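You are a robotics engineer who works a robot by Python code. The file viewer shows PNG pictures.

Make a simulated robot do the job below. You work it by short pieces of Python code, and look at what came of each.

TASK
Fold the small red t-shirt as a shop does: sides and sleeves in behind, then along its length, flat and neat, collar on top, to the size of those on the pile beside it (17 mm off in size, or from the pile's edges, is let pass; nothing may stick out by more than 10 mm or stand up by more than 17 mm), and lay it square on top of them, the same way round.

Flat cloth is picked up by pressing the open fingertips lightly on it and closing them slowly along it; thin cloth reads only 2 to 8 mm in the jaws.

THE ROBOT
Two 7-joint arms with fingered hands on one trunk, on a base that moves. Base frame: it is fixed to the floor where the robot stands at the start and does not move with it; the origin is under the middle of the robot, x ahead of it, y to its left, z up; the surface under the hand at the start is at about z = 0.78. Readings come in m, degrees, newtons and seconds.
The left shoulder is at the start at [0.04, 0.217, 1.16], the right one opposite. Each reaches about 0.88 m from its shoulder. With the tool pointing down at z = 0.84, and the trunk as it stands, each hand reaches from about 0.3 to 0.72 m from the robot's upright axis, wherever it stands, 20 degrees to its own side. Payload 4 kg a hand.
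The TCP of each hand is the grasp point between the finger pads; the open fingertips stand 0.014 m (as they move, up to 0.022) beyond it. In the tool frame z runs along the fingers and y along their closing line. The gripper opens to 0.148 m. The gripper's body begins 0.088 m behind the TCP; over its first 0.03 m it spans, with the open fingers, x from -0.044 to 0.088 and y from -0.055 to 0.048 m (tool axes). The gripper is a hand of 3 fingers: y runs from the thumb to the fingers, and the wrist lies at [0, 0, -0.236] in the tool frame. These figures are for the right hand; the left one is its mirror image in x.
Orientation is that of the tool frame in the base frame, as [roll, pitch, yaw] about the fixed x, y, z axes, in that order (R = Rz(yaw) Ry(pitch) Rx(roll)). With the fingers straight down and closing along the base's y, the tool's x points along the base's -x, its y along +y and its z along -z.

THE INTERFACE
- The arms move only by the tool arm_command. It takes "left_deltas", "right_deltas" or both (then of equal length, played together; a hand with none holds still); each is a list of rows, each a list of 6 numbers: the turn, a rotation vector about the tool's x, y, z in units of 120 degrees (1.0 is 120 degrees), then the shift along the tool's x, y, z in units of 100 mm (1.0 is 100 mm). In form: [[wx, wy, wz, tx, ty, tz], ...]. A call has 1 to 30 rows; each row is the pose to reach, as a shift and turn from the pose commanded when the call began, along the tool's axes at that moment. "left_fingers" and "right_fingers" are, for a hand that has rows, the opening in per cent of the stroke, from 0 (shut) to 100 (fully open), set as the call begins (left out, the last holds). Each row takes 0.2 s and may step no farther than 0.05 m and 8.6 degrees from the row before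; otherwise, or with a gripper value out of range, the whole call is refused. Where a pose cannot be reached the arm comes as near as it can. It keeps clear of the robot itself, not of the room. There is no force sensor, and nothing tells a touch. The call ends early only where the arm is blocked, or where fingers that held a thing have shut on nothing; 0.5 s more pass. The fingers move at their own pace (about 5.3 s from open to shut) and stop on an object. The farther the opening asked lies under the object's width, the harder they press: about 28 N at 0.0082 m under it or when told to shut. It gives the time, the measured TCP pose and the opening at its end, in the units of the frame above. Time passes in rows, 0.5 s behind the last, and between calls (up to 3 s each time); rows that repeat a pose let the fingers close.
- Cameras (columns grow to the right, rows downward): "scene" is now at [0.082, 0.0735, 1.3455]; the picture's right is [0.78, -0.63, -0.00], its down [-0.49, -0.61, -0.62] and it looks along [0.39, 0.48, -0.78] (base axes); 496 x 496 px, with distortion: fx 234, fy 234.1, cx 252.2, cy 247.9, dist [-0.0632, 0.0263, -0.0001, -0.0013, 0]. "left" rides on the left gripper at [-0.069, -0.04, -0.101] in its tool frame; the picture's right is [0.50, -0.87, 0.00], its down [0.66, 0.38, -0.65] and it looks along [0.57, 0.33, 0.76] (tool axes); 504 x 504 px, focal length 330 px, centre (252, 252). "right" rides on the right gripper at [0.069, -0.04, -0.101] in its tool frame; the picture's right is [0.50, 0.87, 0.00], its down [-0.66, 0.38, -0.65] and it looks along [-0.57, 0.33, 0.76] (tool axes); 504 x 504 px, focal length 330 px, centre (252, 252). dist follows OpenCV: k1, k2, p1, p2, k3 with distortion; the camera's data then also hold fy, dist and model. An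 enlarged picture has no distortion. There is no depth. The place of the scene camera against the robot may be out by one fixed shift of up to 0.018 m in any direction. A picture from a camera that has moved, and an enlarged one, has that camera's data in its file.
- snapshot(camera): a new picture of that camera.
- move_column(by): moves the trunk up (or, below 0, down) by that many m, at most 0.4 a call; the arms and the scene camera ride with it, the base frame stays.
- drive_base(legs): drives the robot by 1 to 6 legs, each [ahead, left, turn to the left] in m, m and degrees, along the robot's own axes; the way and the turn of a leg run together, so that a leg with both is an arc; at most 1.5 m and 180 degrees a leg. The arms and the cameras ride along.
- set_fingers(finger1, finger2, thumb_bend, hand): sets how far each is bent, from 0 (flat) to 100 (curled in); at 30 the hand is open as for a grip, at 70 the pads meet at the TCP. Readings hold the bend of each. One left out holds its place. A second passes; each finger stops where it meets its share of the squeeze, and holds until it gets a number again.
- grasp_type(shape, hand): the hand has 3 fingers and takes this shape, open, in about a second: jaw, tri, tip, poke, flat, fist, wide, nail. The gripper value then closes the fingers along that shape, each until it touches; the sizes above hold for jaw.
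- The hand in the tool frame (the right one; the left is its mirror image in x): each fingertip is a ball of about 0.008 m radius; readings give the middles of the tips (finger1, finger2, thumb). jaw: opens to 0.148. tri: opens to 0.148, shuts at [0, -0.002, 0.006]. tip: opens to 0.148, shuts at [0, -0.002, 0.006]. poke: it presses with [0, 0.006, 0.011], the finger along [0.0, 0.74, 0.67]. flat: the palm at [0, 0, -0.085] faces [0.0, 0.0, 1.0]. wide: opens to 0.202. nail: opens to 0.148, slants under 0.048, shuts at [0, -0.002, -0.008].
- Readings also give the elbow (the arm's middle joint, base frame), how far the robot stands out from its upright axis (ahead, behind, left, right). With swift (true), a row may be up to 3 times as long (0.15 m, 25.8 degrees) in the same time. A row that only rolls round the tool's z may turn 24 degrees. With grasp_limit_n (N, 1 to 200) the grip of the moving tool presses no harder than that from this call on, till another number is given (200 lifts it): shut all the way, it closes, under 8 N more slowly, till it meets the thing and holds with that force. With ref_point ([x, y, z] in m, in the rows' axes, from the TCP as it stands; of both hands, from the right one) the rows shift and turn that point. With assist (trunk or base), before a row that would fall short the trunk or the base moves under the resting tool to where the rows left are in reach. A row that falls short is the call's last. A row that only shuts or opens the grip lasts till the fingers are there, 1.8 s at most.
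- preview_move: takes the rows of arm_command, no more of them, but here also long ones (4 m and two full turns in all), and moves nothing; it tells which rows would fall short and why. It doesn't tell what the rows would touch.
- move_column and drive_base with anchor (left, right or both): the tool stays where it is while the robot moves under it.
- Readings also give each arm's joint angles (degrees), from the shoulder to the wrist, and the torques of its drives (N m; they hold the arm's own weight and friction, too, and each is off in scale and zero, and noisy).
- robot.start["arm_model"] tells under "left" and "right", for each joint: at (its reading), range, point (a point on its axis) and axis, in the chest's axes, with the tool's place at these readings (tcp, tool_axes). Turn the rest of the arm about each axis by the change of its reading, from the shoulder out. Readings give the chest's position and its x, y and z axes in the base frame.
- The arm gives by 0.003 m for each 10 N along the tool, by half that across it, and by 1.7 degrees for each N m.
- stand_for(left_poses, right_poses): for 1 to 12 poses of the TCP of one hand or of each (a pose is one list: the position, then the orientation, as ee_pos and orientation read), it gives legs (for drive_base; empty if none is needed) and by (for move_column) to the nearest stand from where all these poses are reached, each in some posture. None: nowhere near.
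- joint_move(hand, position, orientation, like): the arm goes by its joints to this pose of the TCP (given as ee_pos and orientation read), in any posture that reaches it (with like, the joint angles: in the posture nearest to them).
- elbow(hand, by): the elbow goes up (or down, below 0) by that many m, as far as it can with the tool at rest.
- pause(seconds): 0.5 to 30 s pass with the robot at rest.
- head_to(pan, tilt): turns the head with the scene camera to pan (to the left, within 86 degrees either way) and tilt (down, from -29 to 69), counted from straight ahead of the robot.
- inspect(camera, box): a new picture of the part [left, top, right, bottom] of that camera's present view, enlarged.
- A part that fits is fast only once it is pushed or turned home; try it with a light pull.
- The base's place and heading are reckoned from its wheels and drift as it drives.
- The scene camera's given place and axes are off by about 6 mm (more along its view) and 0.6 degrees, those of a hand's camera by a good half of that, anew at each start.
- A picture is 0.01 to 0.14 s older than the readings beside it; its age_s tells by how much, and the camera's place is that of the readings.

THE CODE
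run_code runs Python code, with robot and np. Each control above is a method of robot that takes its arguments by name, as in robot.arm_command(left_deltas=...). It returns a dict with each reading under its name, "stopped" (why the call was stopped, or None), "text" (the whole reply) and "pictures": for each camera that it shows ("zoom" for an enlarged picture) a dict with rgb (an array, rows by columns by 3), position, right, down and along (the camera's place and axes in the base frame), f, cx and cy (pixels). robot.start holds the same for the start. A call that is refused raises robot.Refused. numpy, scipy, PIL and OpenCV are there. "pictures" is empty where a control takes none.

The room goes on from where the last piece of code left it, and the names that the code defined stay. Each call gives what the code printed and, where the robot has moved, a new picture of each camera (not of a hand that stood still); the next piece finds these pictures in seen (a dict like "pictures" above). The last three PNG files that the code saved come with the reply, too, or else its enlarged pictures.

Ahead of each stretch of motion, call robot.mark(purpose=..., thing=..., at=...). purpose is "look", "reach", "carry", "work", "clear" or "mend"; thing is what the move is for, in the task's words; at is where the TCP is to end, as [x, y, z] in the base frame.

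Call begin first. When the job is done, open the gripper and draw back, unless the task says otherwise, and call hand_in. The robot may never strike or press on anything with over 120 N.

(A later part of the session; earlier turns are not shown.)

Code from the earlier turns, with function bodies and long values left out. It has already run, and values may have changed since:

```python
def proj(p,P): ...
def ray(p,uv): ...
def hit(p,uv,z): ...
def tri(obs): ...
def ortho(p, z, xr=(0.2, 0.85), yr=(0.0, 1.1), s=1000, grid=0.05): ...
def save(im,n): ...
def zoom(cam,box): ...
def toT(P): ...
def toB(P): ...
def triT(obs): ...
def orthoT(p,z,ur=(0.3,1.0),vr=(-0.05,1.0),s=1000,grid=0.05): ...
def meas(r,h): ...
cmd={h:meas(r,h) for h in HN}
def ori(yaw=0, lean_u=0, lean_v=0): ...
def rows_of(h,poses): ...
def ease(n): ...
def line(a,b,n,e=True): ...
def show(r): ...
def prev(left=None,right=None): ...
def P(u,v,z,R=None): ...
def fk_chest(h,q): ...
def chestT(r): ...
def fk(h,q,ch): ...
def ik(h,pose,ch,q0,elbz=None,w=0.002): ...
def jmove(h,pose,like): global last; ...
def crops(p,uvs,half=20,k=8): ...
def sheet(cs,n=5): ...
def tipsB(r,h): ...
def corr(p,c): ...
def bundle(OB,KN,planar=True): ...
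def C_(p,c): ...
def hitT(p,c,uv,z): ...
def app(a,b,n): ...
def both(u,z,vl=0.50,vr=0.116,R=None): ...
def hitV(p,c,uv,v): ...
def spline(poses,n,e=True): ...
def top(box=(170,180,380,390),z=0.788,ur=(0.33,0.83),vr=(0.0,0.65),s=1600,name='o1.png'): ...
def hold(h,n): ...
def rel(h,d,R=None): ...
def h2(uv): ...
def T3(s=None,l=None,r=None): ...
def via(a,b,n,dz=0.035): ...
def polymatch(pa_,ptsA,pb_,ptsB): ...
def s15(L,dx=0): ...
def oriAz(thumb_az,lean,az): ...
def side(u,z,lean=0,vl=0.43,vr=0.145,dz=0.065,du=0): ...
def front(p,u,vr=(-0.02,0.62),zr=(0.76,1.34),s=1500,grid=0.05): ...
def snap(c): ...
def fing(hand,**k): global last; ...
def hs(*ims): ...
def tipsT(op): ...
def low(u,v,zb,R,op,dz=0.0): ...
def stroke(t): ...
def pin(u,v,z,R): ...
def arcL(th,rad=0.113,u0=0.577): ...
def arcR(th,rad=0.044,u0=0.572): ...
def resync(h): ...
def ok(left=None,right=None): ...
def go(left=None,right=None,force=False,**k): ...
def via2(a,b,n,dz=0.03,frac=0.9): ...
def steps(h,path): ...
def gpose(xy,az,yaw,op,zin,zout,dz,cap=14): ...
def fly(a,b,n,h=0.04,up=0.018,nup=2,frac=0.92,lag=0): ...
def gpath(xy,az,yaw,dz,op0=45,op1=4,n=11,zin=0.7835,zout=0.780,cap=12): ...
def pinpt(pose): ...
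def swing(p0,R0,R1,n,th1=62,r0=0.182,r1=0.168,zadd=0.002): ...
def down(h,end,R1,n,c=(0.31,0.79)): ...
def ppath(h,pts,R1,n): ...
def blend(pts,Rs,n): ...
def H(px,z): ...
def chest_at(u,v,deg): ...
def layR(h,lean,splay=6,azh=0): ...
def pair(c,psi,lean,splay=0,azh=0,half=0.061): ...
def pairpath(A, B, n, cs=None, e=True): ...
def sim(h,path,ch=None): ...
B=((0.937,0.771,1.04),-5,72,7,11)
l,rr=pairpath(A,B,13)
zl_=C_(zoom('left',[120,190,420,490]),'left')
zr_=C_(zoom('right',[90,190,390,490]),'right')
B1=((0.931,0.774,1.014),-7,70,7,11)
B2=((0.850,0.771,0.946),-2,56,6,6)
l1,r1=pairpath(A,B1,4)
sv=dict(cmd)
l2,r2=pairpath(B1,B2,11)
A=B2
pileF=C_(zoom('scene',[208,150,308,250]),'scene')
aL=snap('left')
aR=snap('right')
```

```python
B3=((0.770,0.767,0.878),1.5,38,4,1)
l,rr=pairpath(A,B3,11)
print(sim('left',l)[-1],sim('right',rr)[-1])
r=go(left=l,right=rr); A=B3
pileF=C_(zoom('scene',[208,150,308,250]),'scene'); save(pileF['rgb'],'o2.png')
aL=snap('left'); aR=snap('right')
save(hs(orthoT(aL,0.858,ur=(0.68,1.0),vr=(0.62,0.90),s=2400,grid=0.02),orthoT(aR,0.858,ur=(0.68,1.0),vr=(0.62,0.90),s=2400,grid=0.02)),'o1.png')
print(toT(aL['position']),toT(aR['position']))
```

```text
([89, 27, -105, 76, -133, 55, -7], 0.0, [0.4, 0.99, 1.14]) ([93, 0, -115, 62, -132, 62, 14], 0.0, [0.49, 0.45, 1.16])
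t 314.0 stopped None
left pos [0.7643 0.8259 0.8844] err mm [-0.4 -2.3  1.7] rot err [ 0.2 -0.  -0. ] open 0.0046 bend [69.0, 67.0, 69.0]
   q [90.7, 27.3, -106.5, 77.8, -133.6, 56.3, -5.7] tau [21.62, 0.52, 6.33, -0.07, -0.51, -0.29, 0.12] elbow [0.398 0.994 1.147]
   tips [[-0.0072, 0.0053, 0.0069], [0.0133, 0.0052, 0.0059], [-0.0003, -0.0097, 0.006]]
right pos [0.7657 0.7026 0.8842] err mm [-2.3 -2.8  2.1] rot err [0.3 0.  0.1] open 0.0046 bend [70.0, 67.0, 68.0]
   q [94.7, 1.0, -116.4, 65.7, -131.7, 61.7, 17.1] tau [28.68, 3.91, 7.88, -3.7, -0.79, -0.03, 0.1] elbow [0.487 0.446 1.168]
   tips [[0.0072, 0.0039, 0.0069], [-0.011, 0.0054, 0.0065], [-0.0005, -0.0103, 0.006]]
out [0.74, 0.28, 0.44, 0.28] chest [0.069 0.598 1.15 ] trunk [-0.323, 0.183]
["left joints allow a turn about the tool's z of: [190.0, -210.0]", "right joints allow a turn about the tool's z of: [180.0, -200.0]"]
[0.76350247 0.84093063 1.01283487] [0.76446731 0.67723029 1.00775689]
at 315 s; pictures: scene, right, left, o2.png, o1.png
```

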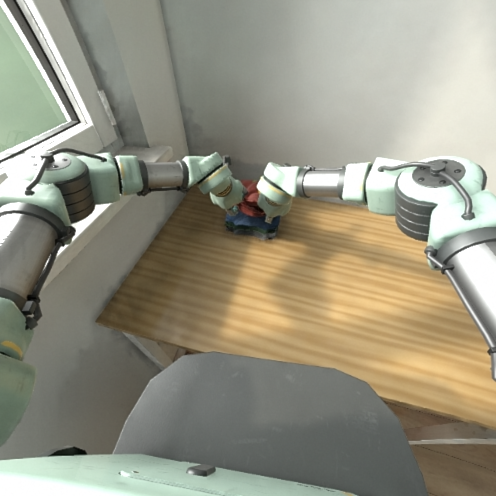

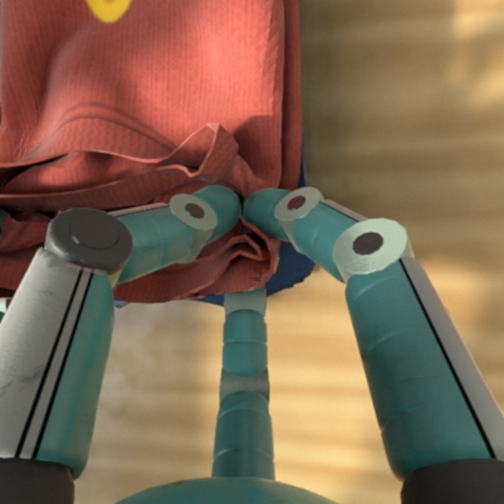

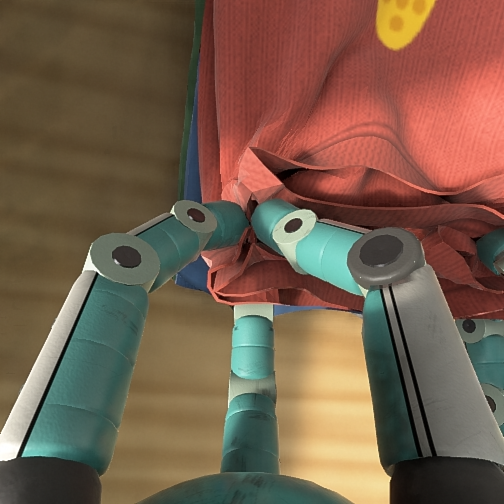

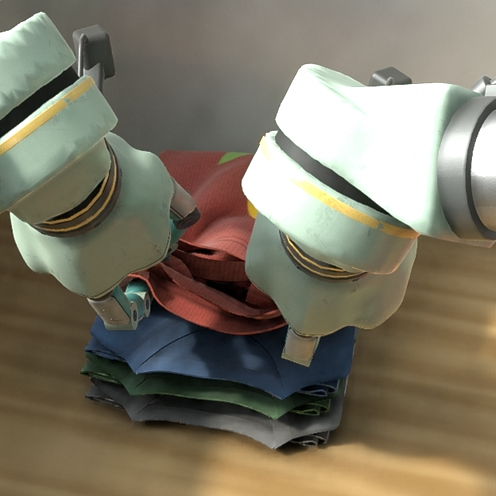

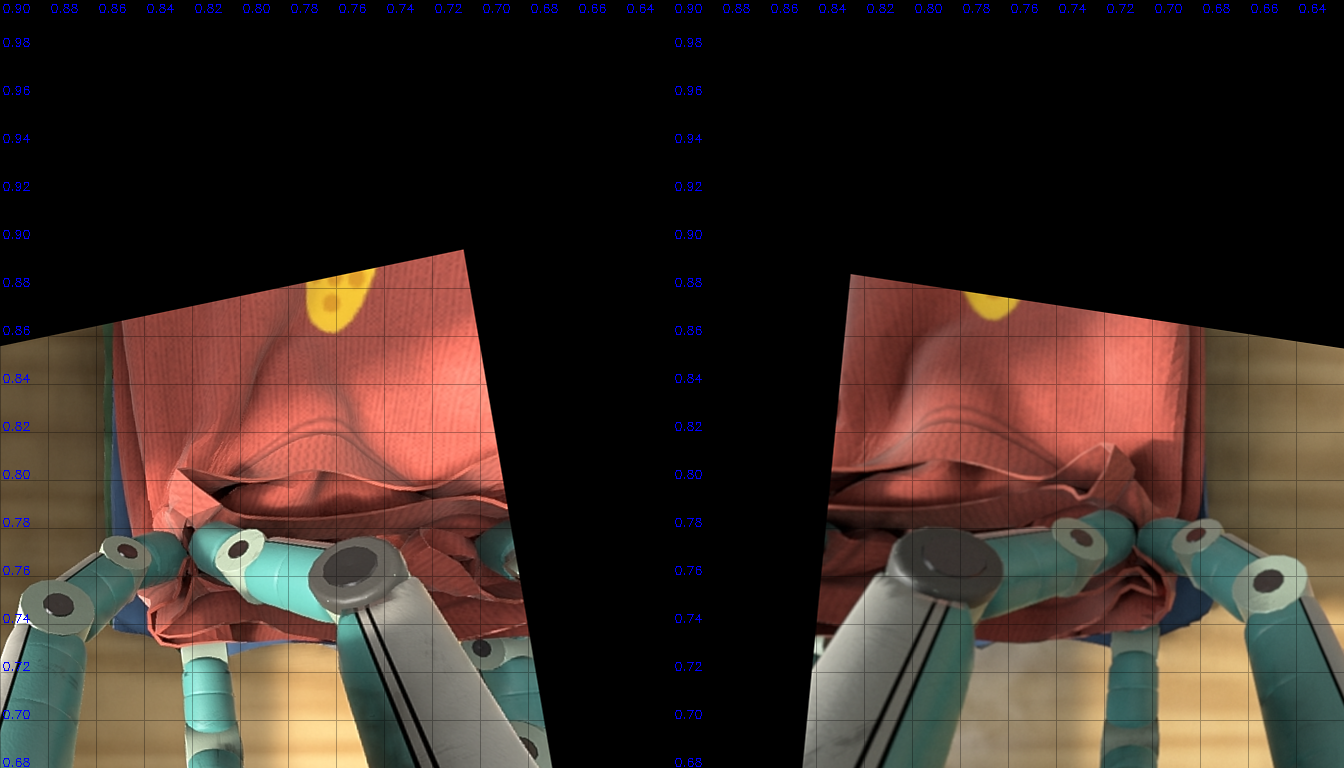

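```python
zl_=C_(zoom('left',[300,0,460,160]),'left'); zr_=C_(zoom('right',[20,0,180,160]),'right')
save(hs(zl_['rgb'],zr_['rgb']),'o1.png')
zs=C_(zoom('scene',[228,168,278,218]),'scene'); save(zs['rgb'],'o2.png')
print('yellow tip',triT([(aL,(395,49)),(aR,(110,22))]))
for z in (0.86,0.865,0.87,0.875): print(z,toT(hit(pileF,(200,151),z)).round(4),toT(hit(pileF,(235,152),z)).round(4),toT(hit(pileF,(165,150),z)).round(4))
```

```text
yellow tip (array([0.8609, 0.7629, 0.8631]), array([0.0021, 0.0021]))
0.86 [0.9428 0.8314 0.86  ] [0.9485 0.8049 0.86  ] [0.9371 0.858  0.86  ]
0.865 [0.9351 0.8293 0.865 ] [0.9407 0.8031 0.865 ] [0.9294 0.8556 0.865 ]
0.87 [0.9273 0.8272 0.87  ] [0.9329 0.8012 0.87  ] [0.9218 0.8532 0.87  ]
0.875 [0.9196 0.8251 0.875 ] [0.9251 0.7993 0.875 ] [0.9141 0.8508 0.875 ]
at 315 s; pictures: o1.png, o2.png
```

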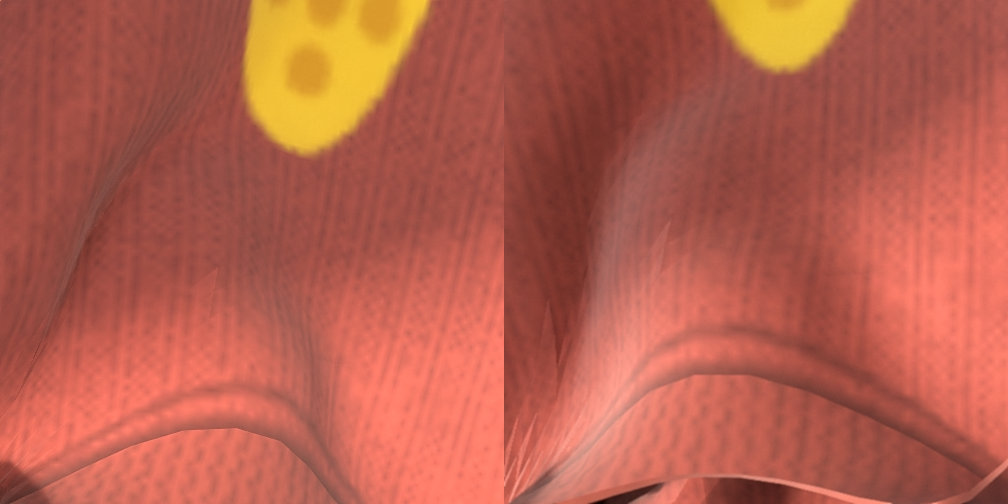

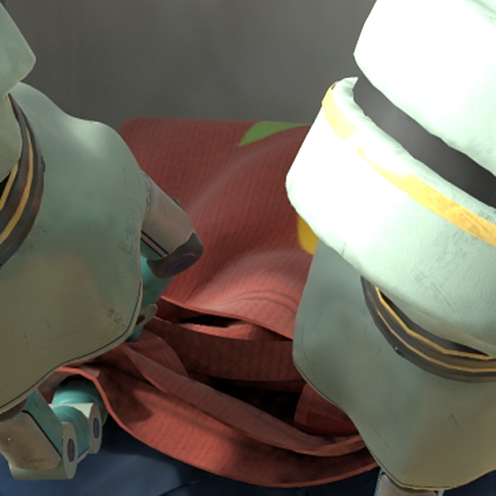

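```python
B4=((0.762,0.767,0.865),1.5,38,3,0)
l,rr=pairpath(A,B4,4); r=go(left=l,right=rr,quiet=True); A=B4
robot.mark(purpose='clear',thing='folded red t-shirt',at=list(toB([0.70,0.83,0.90])))
B5=((0.755,0.767,0.870),1.5,32,2,0); B6=((0.712,0.767,0.871),1.5,10,0,0); B7=((0.700,0.767,0.905),1.5,22,2,0)
sv=dict(cmd); L=[];Rr=[]
for a_,b_,n in((B4,B5,5),(B5,B6,7),(B6,B7,4)):
    l,rr=pairpath(a_,b_,n,e=False); L+=l; Rr+=rr; cmd['left']=l[-1]; cmd['right']=rr[-1]
cmd.update(sv)
for k,p in enumerate(L): print((tipsT(min(22,3+3.8*(k+1)))@p[1].T+p[0])[:,[0,2]].round(3).tolist())
print([o[2] for o in sim('left',L)][3::4],steps('left',L),ok(L,Rr))
```

```text
["left joints allow a turn about the tool's z of: [190.0, -210.0]", "right joints allow a turn about the tool's z of: [170.0, -200.0]"]
[[0.749, 0.858], [0.763, 0.868], [0.766, 0.871]]
[[0.745, 0.858], [0.762, 0.87], [0.766, 0.873]]
[[0.741, 0.858], [0.762, 0.871], [0.766, 0.875]]
[[0.737, 0.857], [0.761, 0.873], [0.766, 0.877]]
[[0.733, 0.857], [0.761, 0.874], [0.767, 0.879]]
[[0.726, 0.859], [0.755, 0.874], [0.761, 0.878]]
[[0.72, 0.86], [0.749, 0.874], [0.755, 0.877]]
[[0.713, 0.861], [0.743, 0.873], [0.749, 0.877]]
[[0.706, 0.863], [0.737, 0.873], [0.744, 0.876]]
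[[0.7, 0.864], [0.731, 0.873], [0.738, 0.875]]
[[0.693, 0.865], [0.724, 0.873], [0.732, 0.874]]
[[0.687, 0.867], [0.718, 0.873], [0.726, 0.874]]
[[0.684, 0.874], [0.715, 0.881], [0.723, 0.883]]
[[0.681, 0.881], [0.712, 0.89], [0.719, 0.893]]
[[0.679, 0.889], [0.709, 0.899], [0.716, 0.902]]
[[0.676, 0.896], [0.706, 0.908], [0.713, 0.911]]
[[0.4, 0.99, 1.15], [0.41, 0.97, 1.16], [0.42, 0.95, 1.17], [0.39, 1.0, 1.18]] (np.float64(0.00906295585472619), np.float64(3.1558141903323573)) True
at 316 s; pictures: scene, right, left
```

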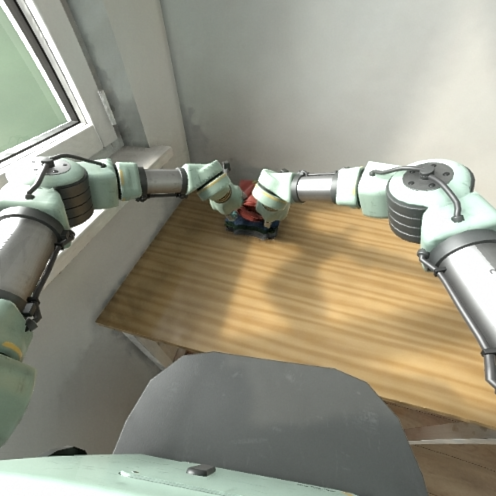

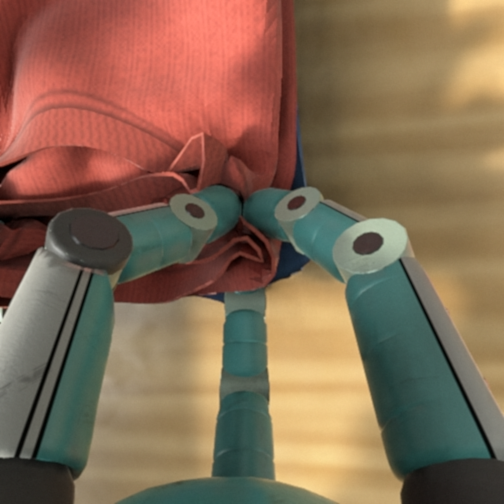

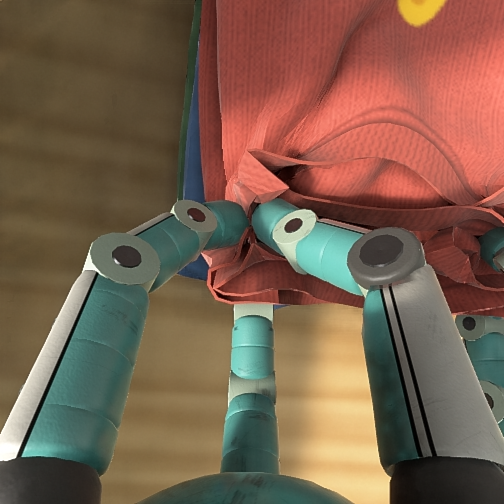

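```python
r=go(left=L,right=Rr,lf=22,rf=22); A=B7
pileF=C_(zoom('scene',[213,160,303,250]),'scene'); save(pileF['rgb'],'o2.png')
aL=snap('left'); aR=snap('right')
save(hs(orthoT(aL,0.852,ur=(0.68,0.90),vr=(0.64,0.89),s=2700,grid=0.02),orthoT(aR,0.852,ur=(0.68,0.90),vr=(0.64,0.89),s=2700,grid=0.02)),'o1.png')
```

```text
t 320.2 stopped None
left pos [0.6958 0.8266 0.9127] err mm [-0.4 -1.6  2.1] rot err [ 0.2 -0.2  0.1] open 0.0334 bend [61.0, 61.0, 61.0]
   q [99.6, 28.7, -110.3, 83.4, -116.4, 70.4, -17.0] tau [19.98, 0.87, 6.63, -0.62, -0.52, -0.35, 0.25] elbow [0.39  1.002 1.198]
   tips [[-0.0216, 0.0128, 0.006], [0.0207, 0.0122, 0.0058], [0.0003, -0.0233, 0.0054]]
right pos [0.697  0.7028 0.912 ] err mm [-2.4 -2.9  2. ] rot err [ 0.  -0.3 -0.2] open 0.0343 bend [61.0, 61.0, 61.0]
   q [100.3, 0.6, -113.1, 69.0, -115.0, 75.5, 4.3] tau [28.3, 4.79, 7.71, -3.62, -0.85, -0.21, 0.15] elbow [0.483 0.449 1.206]
   tips [[0.0207, 0.0116, 0.0046], [-0.021, 0.0127, 0.0047], [0.0001, -0.0246, 0.0059]]
out [0.71, 0.28, 0.45, 0.28] chest [0.068 0.598 1.152] trunk [-0.323, 0.183]
["left joints allow a turn about the tool's z of: [160.0, -220.0]", "right joints allow a turn about the tool's z of: [190.0, -170.0]"]
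at 320 s; pictures: scene, right, left, o2.png, o1.png
```

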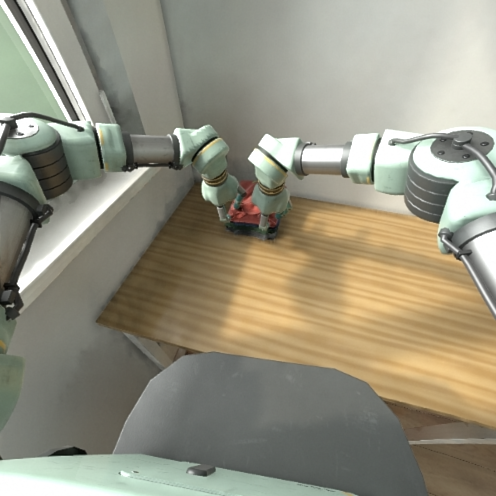

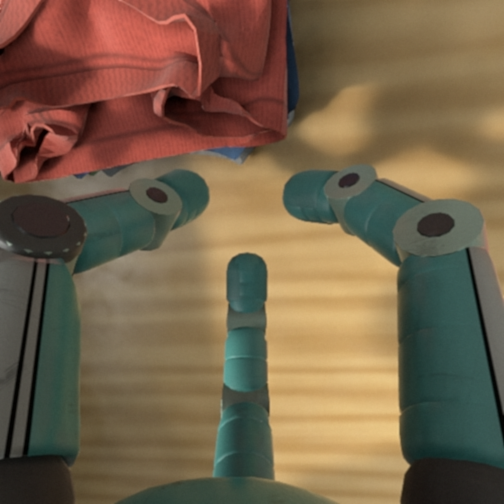

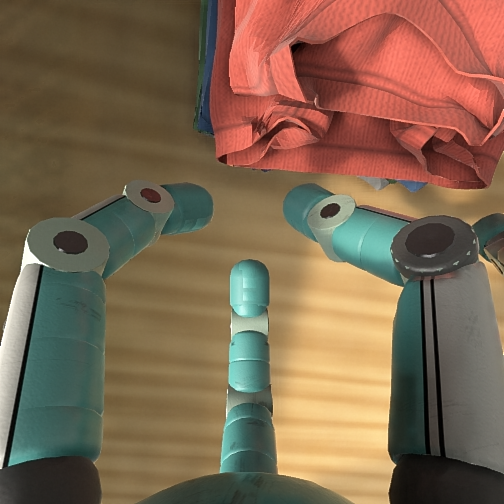

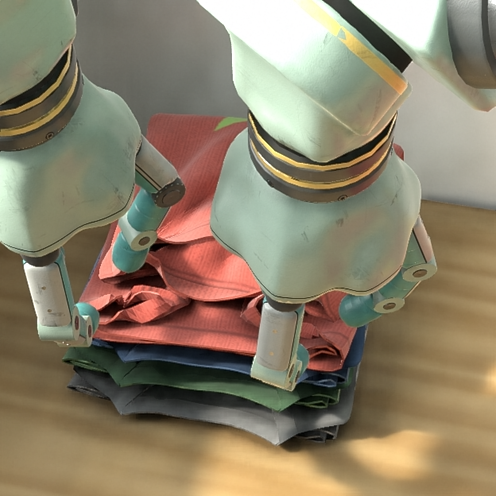

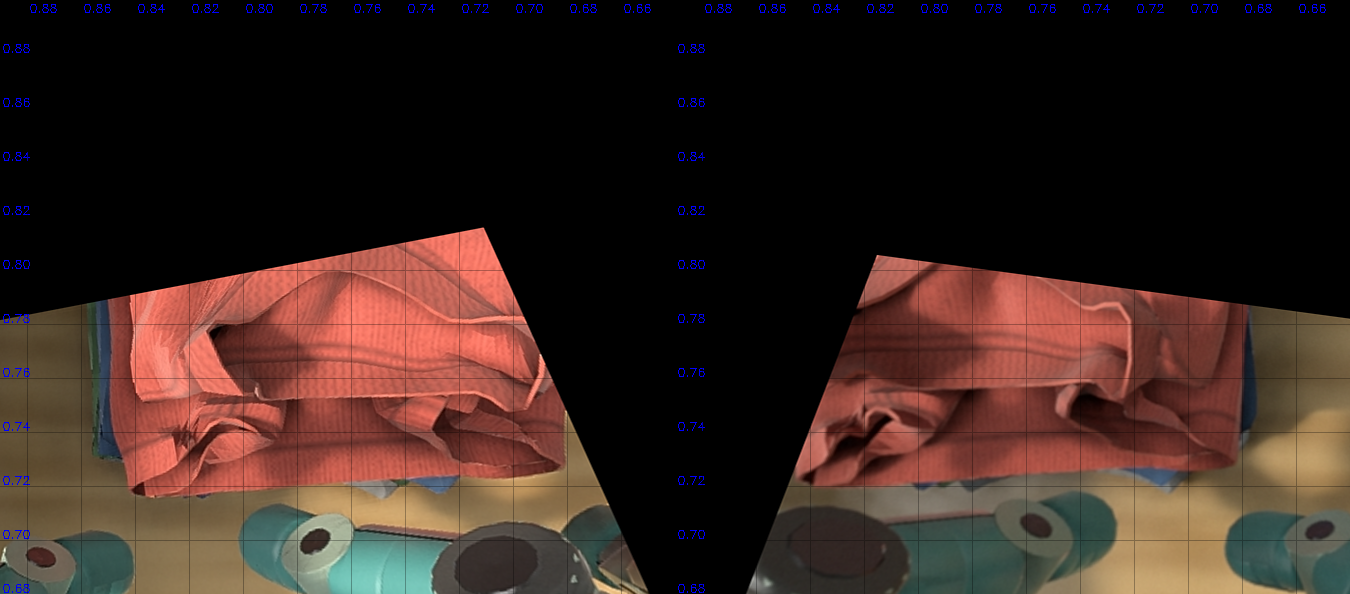

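```python
zl_=C_(zoom('left',[190,0,400,210]),'left'); zr_=C_(zoom('right',[100,0,310,210]),'right')
zl2=C_(zoom('left',[294,0,504,210]),'left'); zr2=C_(zoom('right',[0,0,210,210]),'right')
save(hs(zl_['rgb'],zr2['rgb']),'o1.png'); save(hs(zl2['rgb'],zr_['rgb']),'o2.png')
zs=C_(zoom('scene',[222,178,287,243]),'scene'); save(zs['rgb'],'o3.png')
```

```text
at 320 s; pictures: o1.png, o2.png, o3.png
```

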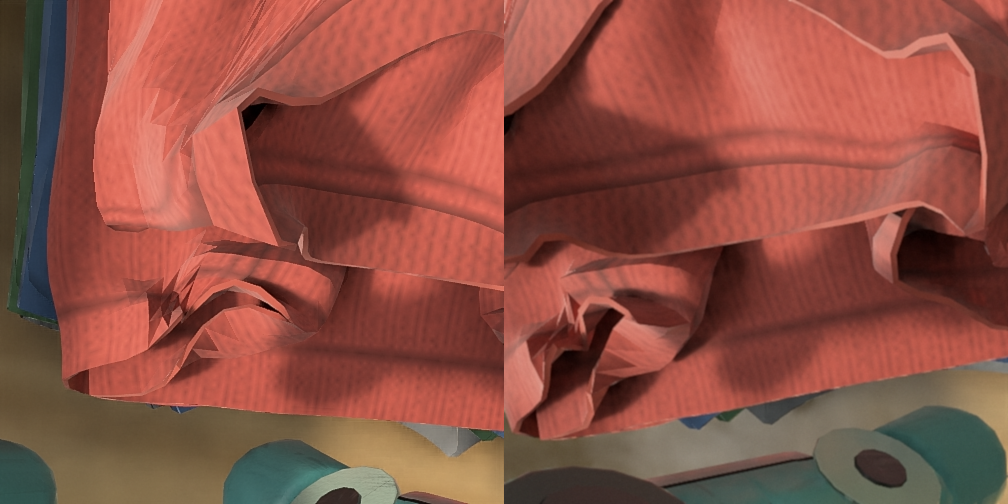

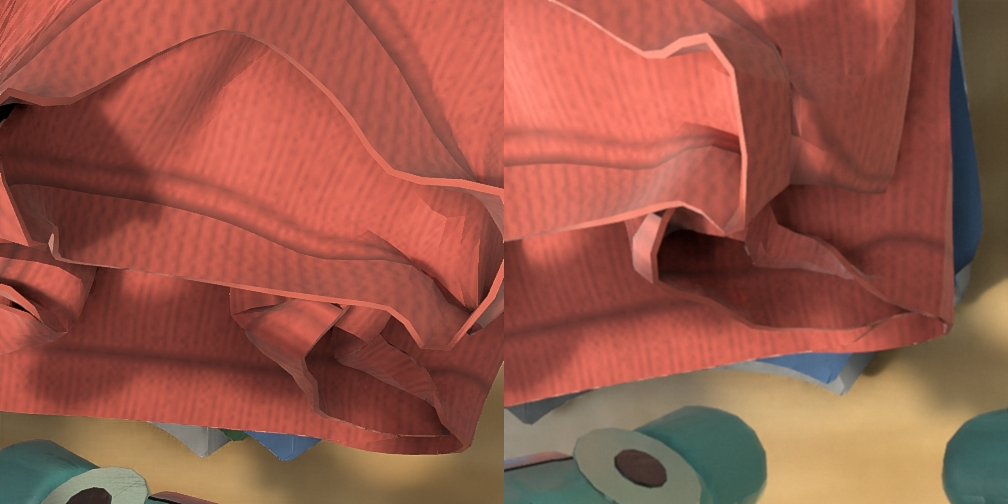

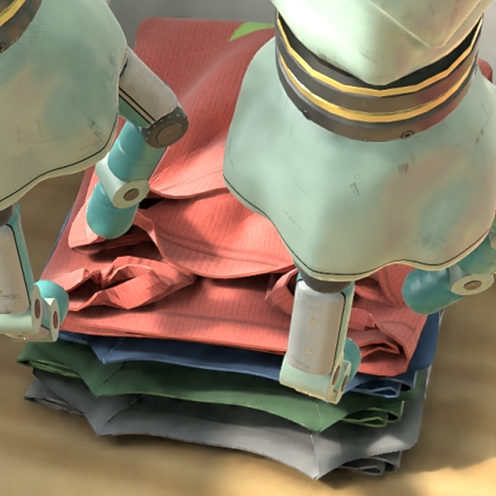

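```python
print('L flap arch',triT([(zl_,(236,286)),(zr2,(86,300))]))
print('L neck',triT([(zl_,(300,240)),(zr2,(41,238))]))
print('R neck',triT([(zl2,(455,345)),(zr_,(237,228))]))
print('R flap top',triT([(zl2,(340,308)),(zr_,(166,213))]))
print('R hem corner',triT([(zl2,(468,445)),(zr_,(446,325))]))
print('L hem corner',triT([(zl_,(90,393)),(zr2,(38,436))]))
print('front collar',triT([(zl2,(395,172)),(zr_,(146,53))]))
print('blue R neck',triT([(zl2,(285,460)),(zr_,(324,384))]))
print('back collar mid',triT([(zl2,(235,285)),(zr_,(122,221))]))
print('L shoulder corner',triT([(zl_,(105,228)),(zs,(70,246))]))
print('R shoulder corner',toT(hit(zr_,(381,192),0.858)))
```

```text
L flap arch (array([0.7454, 0.8088, 0.8613]), array([0.0021, 0.0021]))
L neck (array([0.7545, 0.8015, 0.8783]), array([0.0027, 0.0027]))
R neck (array([0.7477, 0.7176, 0.8819]), array([0.0012, 0.0012]))
R flap top (array([0.753 , 0.7343, 0.8672]), array([0.002, 0.002]))
R hem corner (array([0.7286, 0.6823, 0.8535]), array([0.0006, 0.0006]))
L hem corner (array([0.7187, 0.8357, 0.8548]), array([0.0019, 0.0019]))
front collar (array([0.7789, 0.7326, 0.8686]), array([0.0019, 0.0019]))
blue R neck (array([0.7173, 0.7131, 0.8299]), array([0.0014, 0.0014]))
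back collar mid (array([0.7557, 0.7497, 0.8492]), array([0.0018, 0.0018]))
L shoulder corner (array([0.7491, 0.8375, 0.8649]), array([0.0001, 0.0001]))
R shoulder corner [0.75520991 0.69326261 0.858     ]
at 320 s; pictures: none, as the robot has not moved
```

```python
robot.mark(purpose='reach',thing='chest of the red t-shirt, to smooth it',at=list(toB([0.80,0.83,0.96])))
B8=((0.800,0.767,0.965),1.5,48,4,2)
l,rr=pairpath(A,B8,10,cs=[(0.735,0.767,0.945)])
r=go(left=l,right=rr,lf=40,rf=40); A=B8
pileF=C_(zoom('scene',[218,170,293,245]),'scene'); save(pileF['rgb'],'o2.png')
aL=snap('left'); aR=snap('right')
save(hs(orthoT(aL,0.862,ur=(0.68,0.98),vr=(0.64,0.89),s=2700,grid=0.02),orthoT(aR,0.862,ur=(0.68,0.98),vr=(0.64,0.89),s=2700,grid=0.02)),'o1.png')
```

```text
t 322.7 stopped None
left pos [0.7935 0.8261 0.9706] err mm [-0.5 -2.   1.6] rot err [ 0.2 -0.   0.2] open 0.0595 bend [54.0, 54.0, 54.0]
   q [96.9, 27.6, -106.4, 79.9, -140.0, 56.2, 0.1] tau [20.81, 1.06, 7.17, -0.66, -0.69, -0.47, 0.26] elbow [0.395 0.996 1.185]
   tips [[-0.0313, 0.0201, 0.0056], [0.0321, 0.0187, 0.006], [0.0002, -0.0385, 0.0061]]
right pos [0.7955 0.702  0.9704] err mm [-1.7 -3.2  2. ] rot err [ 0.3  0.2 -0.2] open 0.0593 bend [54.0, 54.0, 54.0]
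   q [101.1, 2.3, -115.8, 68.5, -137.9, 62.3, 20.6] tau [27.52, 4.9, 8.01, -4.24, -1.13, -0.21, 0.16] elbow [0.484 0.437 1.21 ]
   tips [[0.0319, 0.0182, 0.0055], [-0.0323, 0.0191, 0.0057], [-0.0002, -0.0374, 0.006]]
out [0.78, 0.28, 0.44, 0.28] chest [0.069 0.598 1.152] trunk [-0.323, 0.183]
["left joints allow a turn about the tool's z of: [200.0, -200.0]", "right joints allow a turn about the tool's z of: [170.0, -210.0]"]
at 323 s; pictures: scene, right, left, o2.png, o1.png
```

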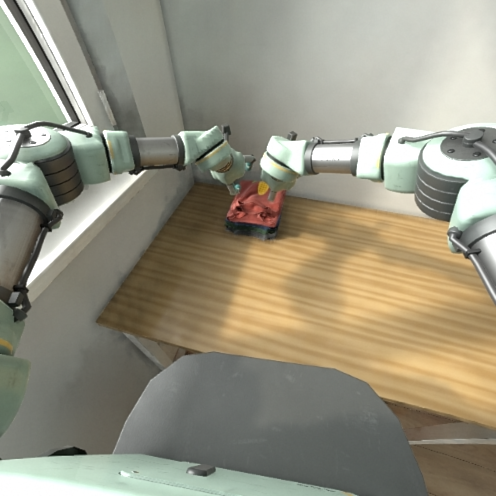

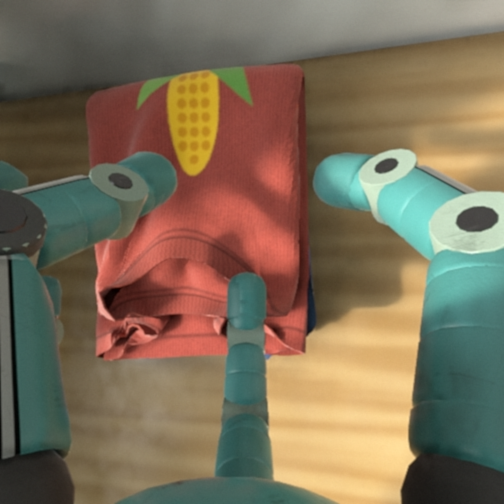

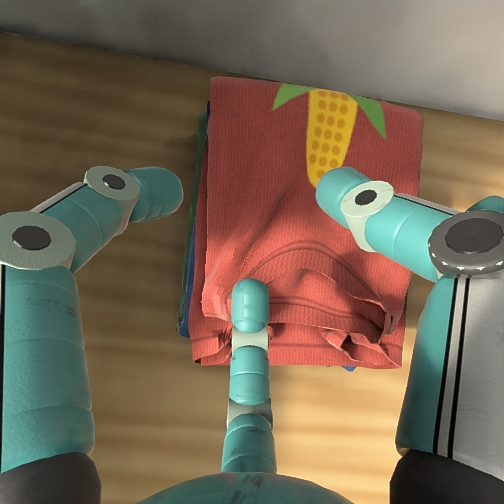

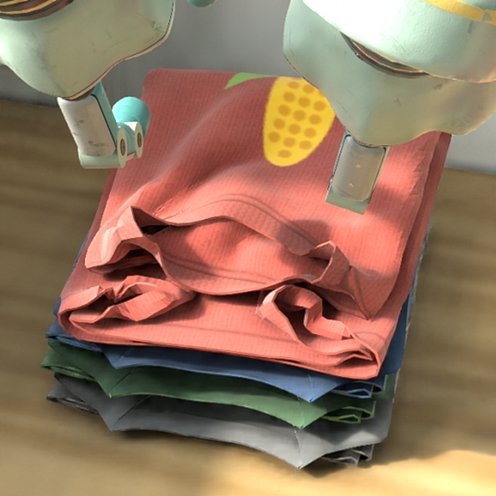

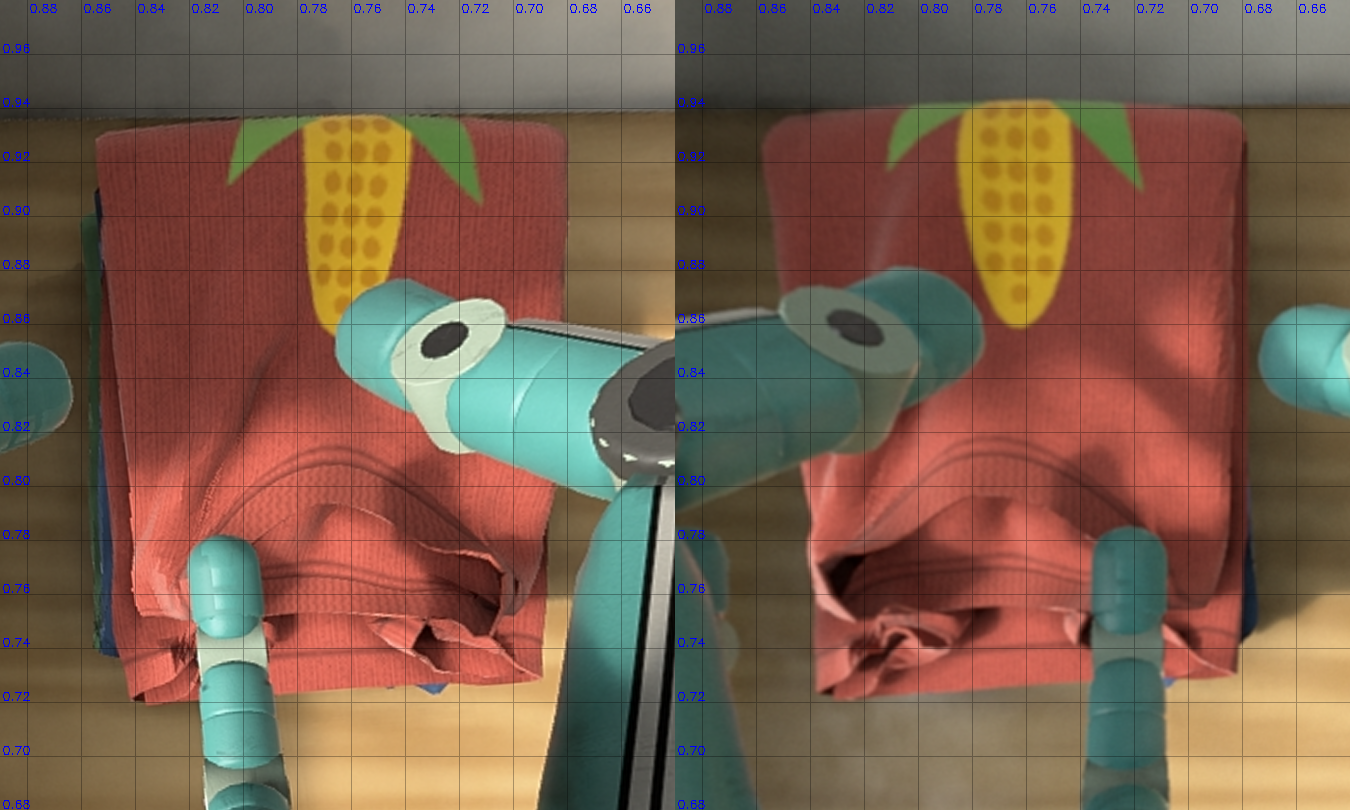

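```python
def px_of(p,u,v,z):
    X=toB([u,v,z])-np.array(p['position']); d=X@np.array(p['along'])
    return (p['cx']+p['f']*(X@np.array(p['right']))/d, p['cy']+p['f']*(X@np.array(p['down']))/d)
print('leaf L',triT([(aL,(273,110)),(aR,(136,110))]),'leaf R',triT([(aL,(386,138)),(aR,(252,106))]))
print('corn tip',triT([(pileF,(283,166)),(aR,(193,176))]))
# dense heights by plane sweep between the two hand cameras
import cv2
zs_=np.arange(0.835,0.895,0.002); ur=(0.70,0.95); vr=(0.67,0.87)
def og(p,z):
    im=np.asarray(orthoT(p,z,ur=ur,vr=vr,s=1500,grid=10)).astype(np.float32)[...,:3].mean(2); im=np.log(im+5)
    return im-cv2.GaussianBlur(im,(0,0),5)
sc=[]
for z in zs_:
    a_,b_=og(aL,z),og(aR,z); k=lambda x:cv2.GaussianBlur(x,(0,0),9)
    sc.append(k(a_*b_)/np.sqrt(k(a_*a_)*k(b_*b_)+1e-9))
sc=np.array(sc); Z=zs_[sc.argmax(0)]; Q=sc.max(0)
for u in np.arange(0.93,0.71,-0.02):
    print(round(u,2),[ (int(round(Z[int((ur[1]-u)*1500),int((vr[1]-v)*1500)]*1000)) if Q[int((ur[1]-u)*1500),int((vr[1]-v)*1500)]>0.6 else 0) for v in np.arange(0.845,0.68,-0.02)])
s=snap('scene'); print('sill back',toT(hit(s,(0,236),1.0)).round(3),toT(hit(s,(100,163),1.0)).round(3),'front',toT(hit(s,(25,293),1.0)).round(3),toT(hit(s,(172,148),1.0)).round(3))
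```

```text
leaf L (array([0.9086, 0.8059, 0.8709]), array([0.0018, 0.0018])) leaf R (array([0.9025, 0.7154, 0.8701]), array([0.0015, 0.0015]))
corn tip (array([0.8576, 0.7625, 0.8636]), array([0.0004, 0.0004]))
0.93 [0, 0, 0, 0, 0, 0, 0, 0, 0]
0.91 [0, 0, 0, 873, 0, 867, 0, 0, 0]
0.89 [0, 0, 0, 869, 0, 863, 0, 0, 0]
0.87 [0, 0, 0, 0, 0, 0, 0, 0, 0]
0.85 [0, 0, 0, 0, 0, 0, 0, 0, 0]
0.83 [0, 0, 0, 0, 0, 0, 0, 0, 0]
0.81 [0, 0, 0, 0, 0, 0, 0, 0, 0]
0.79 [0, 0, 0, 0, 0, 0, 0, 0, 0]
0.77 [0, 0, 0, 0, 0, 0, 0, 0, 0]
0.75 [0, 0, 0, 0, 0, 0, 0, 0, 0]
0.73 [0, 0, 0, 0, 0, 0, 0, 0, 0]
0.71 [0, 0, 0, 0, 0, 0, 0, 0, 0]
sill back [0.384 1.236 1.   ] [0.708 1.239 1.   ] front [0.285 1.058 1.   ] [0.852 1.069 1.   ]
at 323 s; pictures: none, as the robot has not moved
```

```python
RS=oriAz(1.5,35,1.5)
def sp(u,v,zb,op,R=RS): return low(u,v,zb,R,op,-0.0016)
VC=0.767
S0=sp(0.812,VC,0.856,48); S1=sp(0.785,VC,0.853,55)
Rrest=P(0.69,0.56,0.96,oriAz(60,35,25))
rr=line(cmd['right'],Rrest,9)+[Rrest]*5
l=hold('left',2)+blend([cmd['left'][0],S0[0]+[0,0.012,0.055],S0[0]+[0,0,0.02],S0[0]],[cmd['left'][1],RS],12)
print(steps('left',l),steps('right',rr),sim('left',l)[-1])
robot.mark(purpose='work',thing='collar of the red t-shirt, smoothed flat',at=list(toB(sp(0.715,VC,0.842,68)[0])))
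r=go(left=l,right=rr,lf=48,rf=40,quiet=True)
r=go(left=line(S0,S1,4),lf=55)
def look(z=0.858):
    global aL,aR,pileF
    pileF=C_(zoom('scene',[218,172,293,247]),'scene'); aL=snap('left'); aR=snap('right')
    save(hs(orthoT(aL,z,ur=(0.68,0.96),vr=(0.64,0.89),s=2600,grid=0.02),orthoT(aR,z,ur=(0.68,0.96),vr=(0.64,0.89),s=2600,grid=0.02)),'o1.png'); save(pileF['rgb'],'o2.png')
look()
```

```text
(np.float64(0.012615712597891748), np.float64(5.4671896346893885)) (np.float64(0.02503955536179958), np.float64(2.3192692982330416)) ([84, 8, -95, 45, -129, 62, 24], 0.0, [0.44, 0.88, 1.11])
["left joints allow a turn about the tool's z of: [200.0, -160.0]", "right joints allow a turn about the tool's z of: [200.0, -210.0]"]
t 328.0 stopped None
left pos [0.8012 0.7641 0.8801] err mm [-0.3 -3.3  1.8] rot err [ 0.3 -0.1 -0.2] open 0.0821 bend [47.0, 48.0, 48.0]
   q [85.5, 13.7, -96.6, 59.6, -135.4, 66.1, 33.3] tau [21.41, 0.72, 4.94, 0.39, -0.16, -0.01, 0.14] elbow [0.43  0.913 1.12 ]
   tips [[-0.0439, 0.0253, 0.0058], [0.0429, 0.0241, 0.006], [0.0002, -0.0485, 0.0062]]
right pos [0.6885 0.5572 0.9612] err mm [-1.5 -2.8  1.2] rot err [ 0.1  0.1 -0.1] open 0.0593 bend [54.0, 54.0, 54.0]
   q [108.4, 31.3, -116.0, 104.0, -127.8, 59.8, 14.5] tau [23.45, 3.14, 9.44, -3.26, -0.8, -0.25, 0.11] elbow [0.456 0.254 1.242]
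   tips [[0.0319, 0.0182, 0.0055], [-0.0323, 0.0191, 0.0057], [-0.0002, -0.0374, 0.006]]
out [0.81, 0.28, 0.35, 0.46] chest [0.069 0.596 1.151] trunk [-0.323, 0.183]
["left joints allow a turn about the tool's z of: [210.0, -160.0]"]
at 328 s; pictures: scene, right, left, o1.png, o2.png
```

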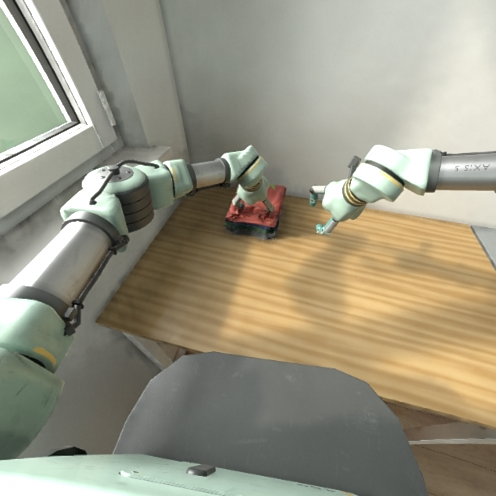

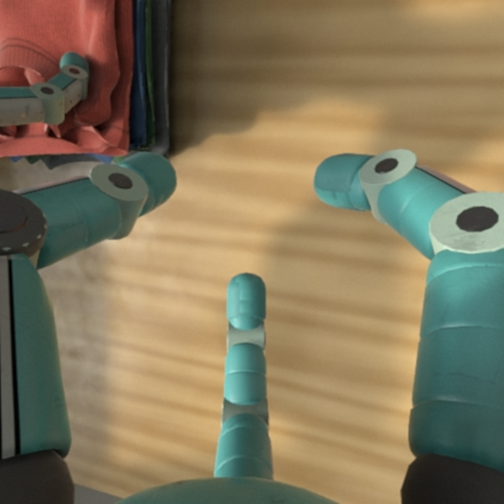

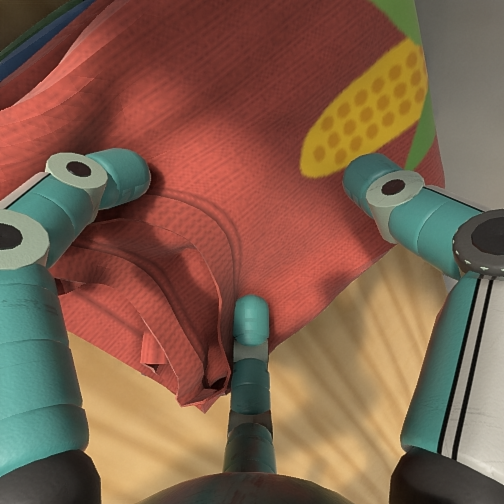

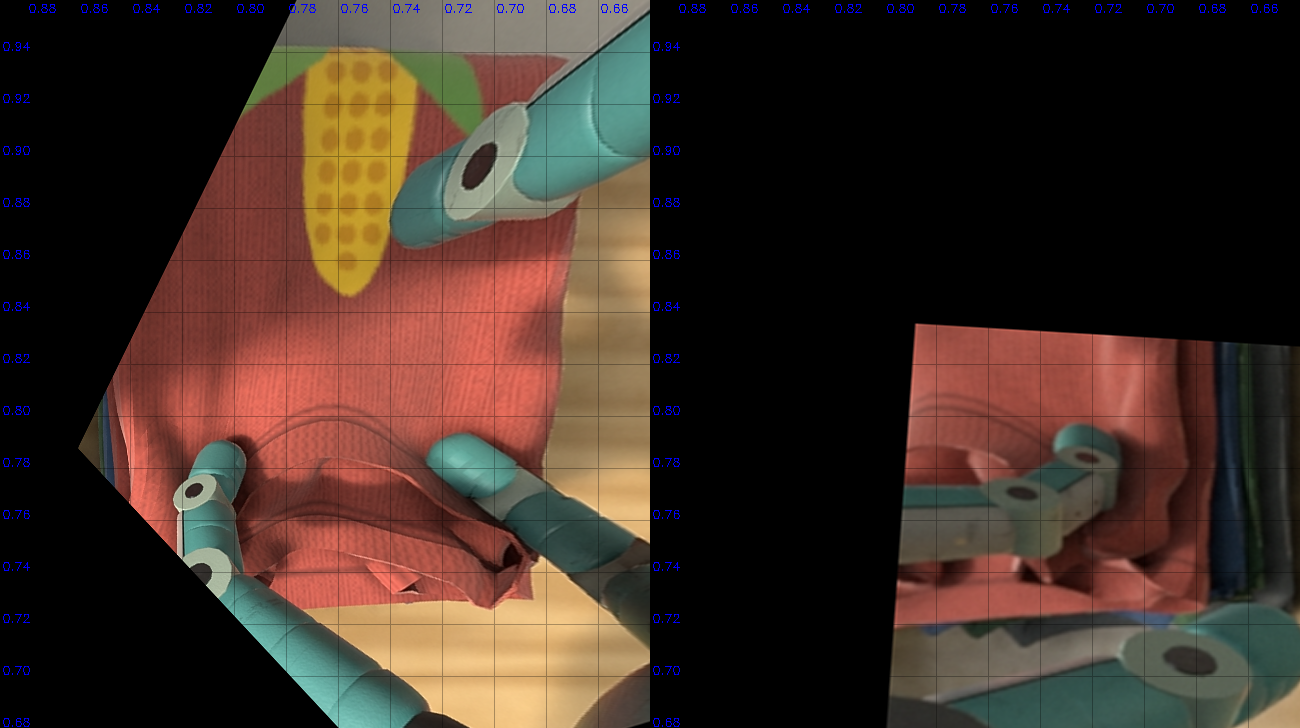

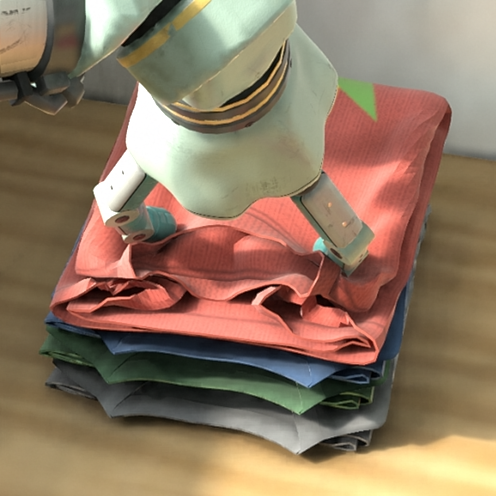

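```python
VC=0.769
S2=sp(0.757,VC,0.850,62)
r=go(left=line(S1,S2,4),lf=62)
look()
```

```text
t 329.4 stopped None
left pos [0.7757 0.7655 0.8798] err mm [ 0.1 -4.   3. ] rot err [ 0.2 -0.2 -0.3] open 0.0924 bend [45.0, 45.0, 45.0]
   q [86.1, 17.8, -97.8, 69.8, -139.4, 68.5, 39.4] tau [19.67, 1.38, 4.1, 1.16, -0.06, 0.35, 0.17] elbow [0.423 0.938 1.123]
   tips [[-0.0469, 0.0268, 0.0062], [0.0482, 0.027, 0.0056], [0.0001, -0.0539, 0.0061]]
right pos [0.6886 0.5571 0.9612] err mm [-1.4 -2.9  1.2] rot err [ 0.1  0.1 -0.1] open 0.0593 bend [54.0, 54.0, 54.0]
   q [108.4, 31.3, -116.0, 103.9, -127.8, 59.8, 14.5] tau [23.27, 2.46, 9.53, -3.06, -0.79, -0.2, 0.06] elbow [0.456 0.254 1.242]
   tips [[0.0319, 0.0182, 0.0055], [-0.0323, 0.0191, 0.0057], [-0.0002, -0.0374, 0.006]]
out [0.79, 0.28, 0.37, 0.46] chest [0.068 0.596 1.151] trunk [-0.323, 0.183]
["left joints allow a turn about the tool's z of: [230.0, -150.0]"]
at 329 s; pictures: scene, left, o1.png, o2.png
```

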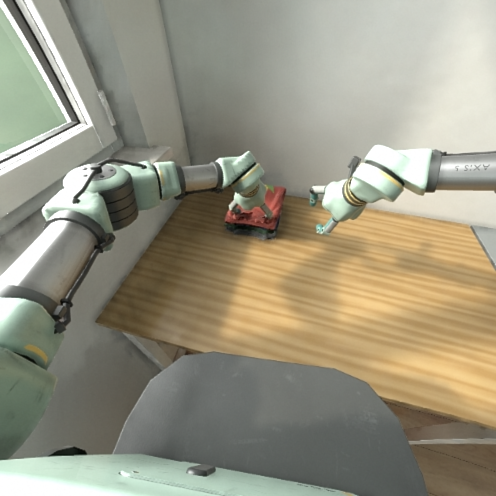

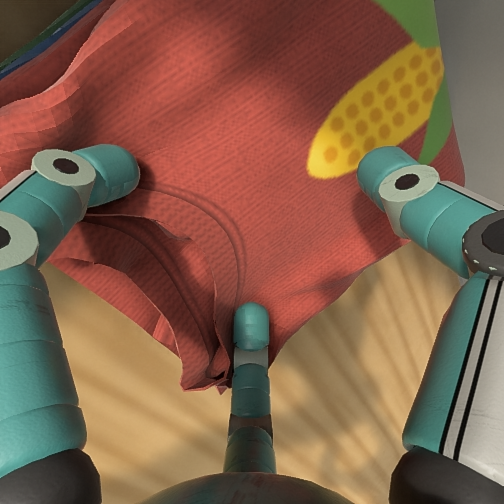

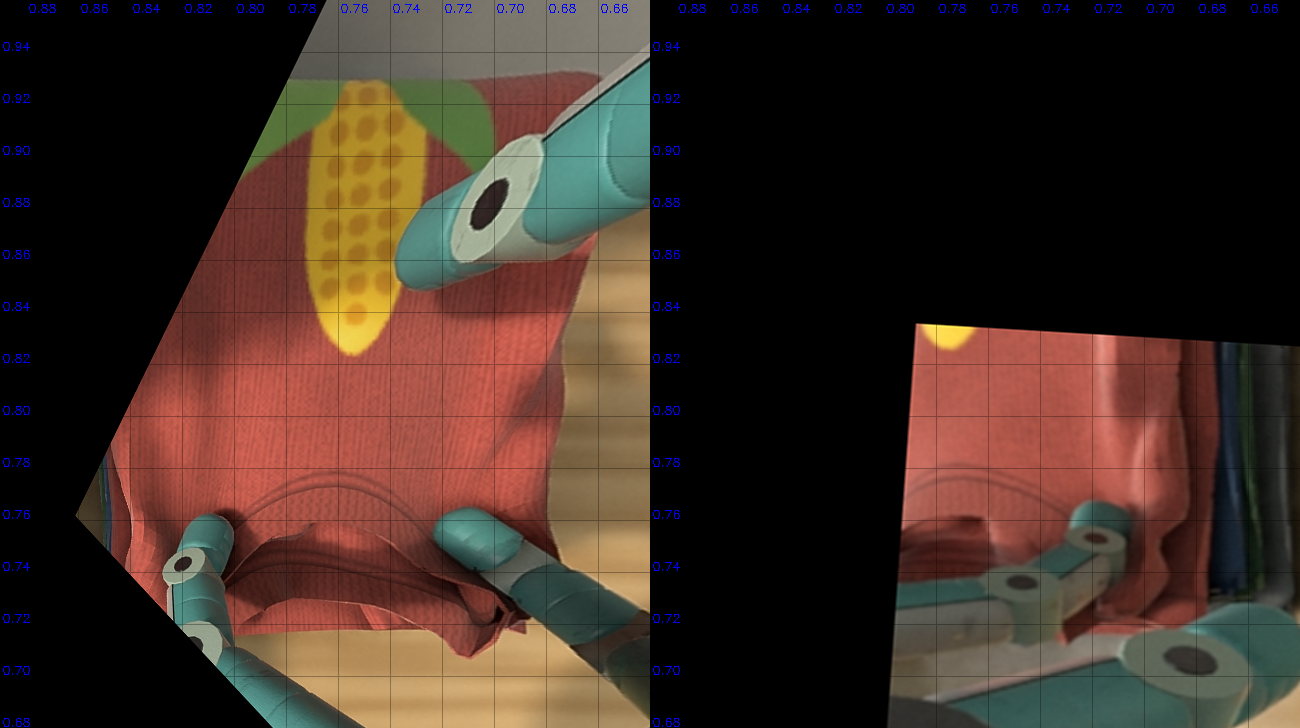

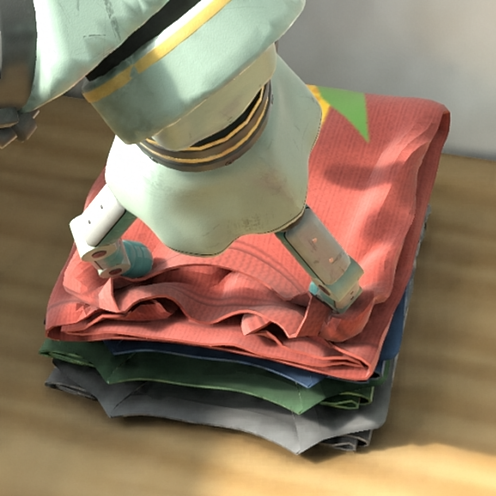

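```python
S3=sp(0.772,VC+0.001,0.849,62)
robot.mark(purpose='mend',thing='chest of the red t-shirt',at=list(toB(S3[0])))
r=go(left=line(S2,S3,4))
look()
```

```text
t 330.9 stopped None
left pos [0.7883 0.7669 0.8794] err mm [-2.3 -3.6  3.6] rot err [ 0.2  0.3 -0.2] open 0.0924 bend [45.0, 45.0, 45.0]
   q [85.7, 15.7, -97.1, 64.1, -136.8, 67.3, 35.5] tau [19.89, 1.12, 4.22, -0.13, -0.73, -0.45, 0.17] elbow [0.426 0.925 1.121]
   tips [[-0.0462, 0.0276, 0.0067], [0.0468, 0.0271, 0.0066], [0.0001, -0.0539, 0.0061]]
right pos [0.6881 0.5573 0.9612] err mm [-1.9 -2.7  1.2] rot err [ 0.1  0.1 -0.1] open 0.0593 bend [54.0, 54.0, 54.0]
   q [108.3, 31.2, -116.0, 103.8, -127.7, 59.7, 14.4] tau [24.55, 3.41, 9.65, -2.92, -0.9, -0.14, 0.15] elbow [0.457 0.255 1.242]
   tips [[0.0319, 0.0182, 0.0055], [-0.0323, 0.0191, 0.0057], [-0.0002, -0.0374, 0.006]]
out [0.8, 0.28, 0.36, 0.46] chest [0.067 0.596 1.151] trunk [-0.323, 0.183]
["left joints allow a turn about the tool's z of: [220.0, -150.0]"]
at 331 s; pictures: scene, left, o1.png, o2.png
```

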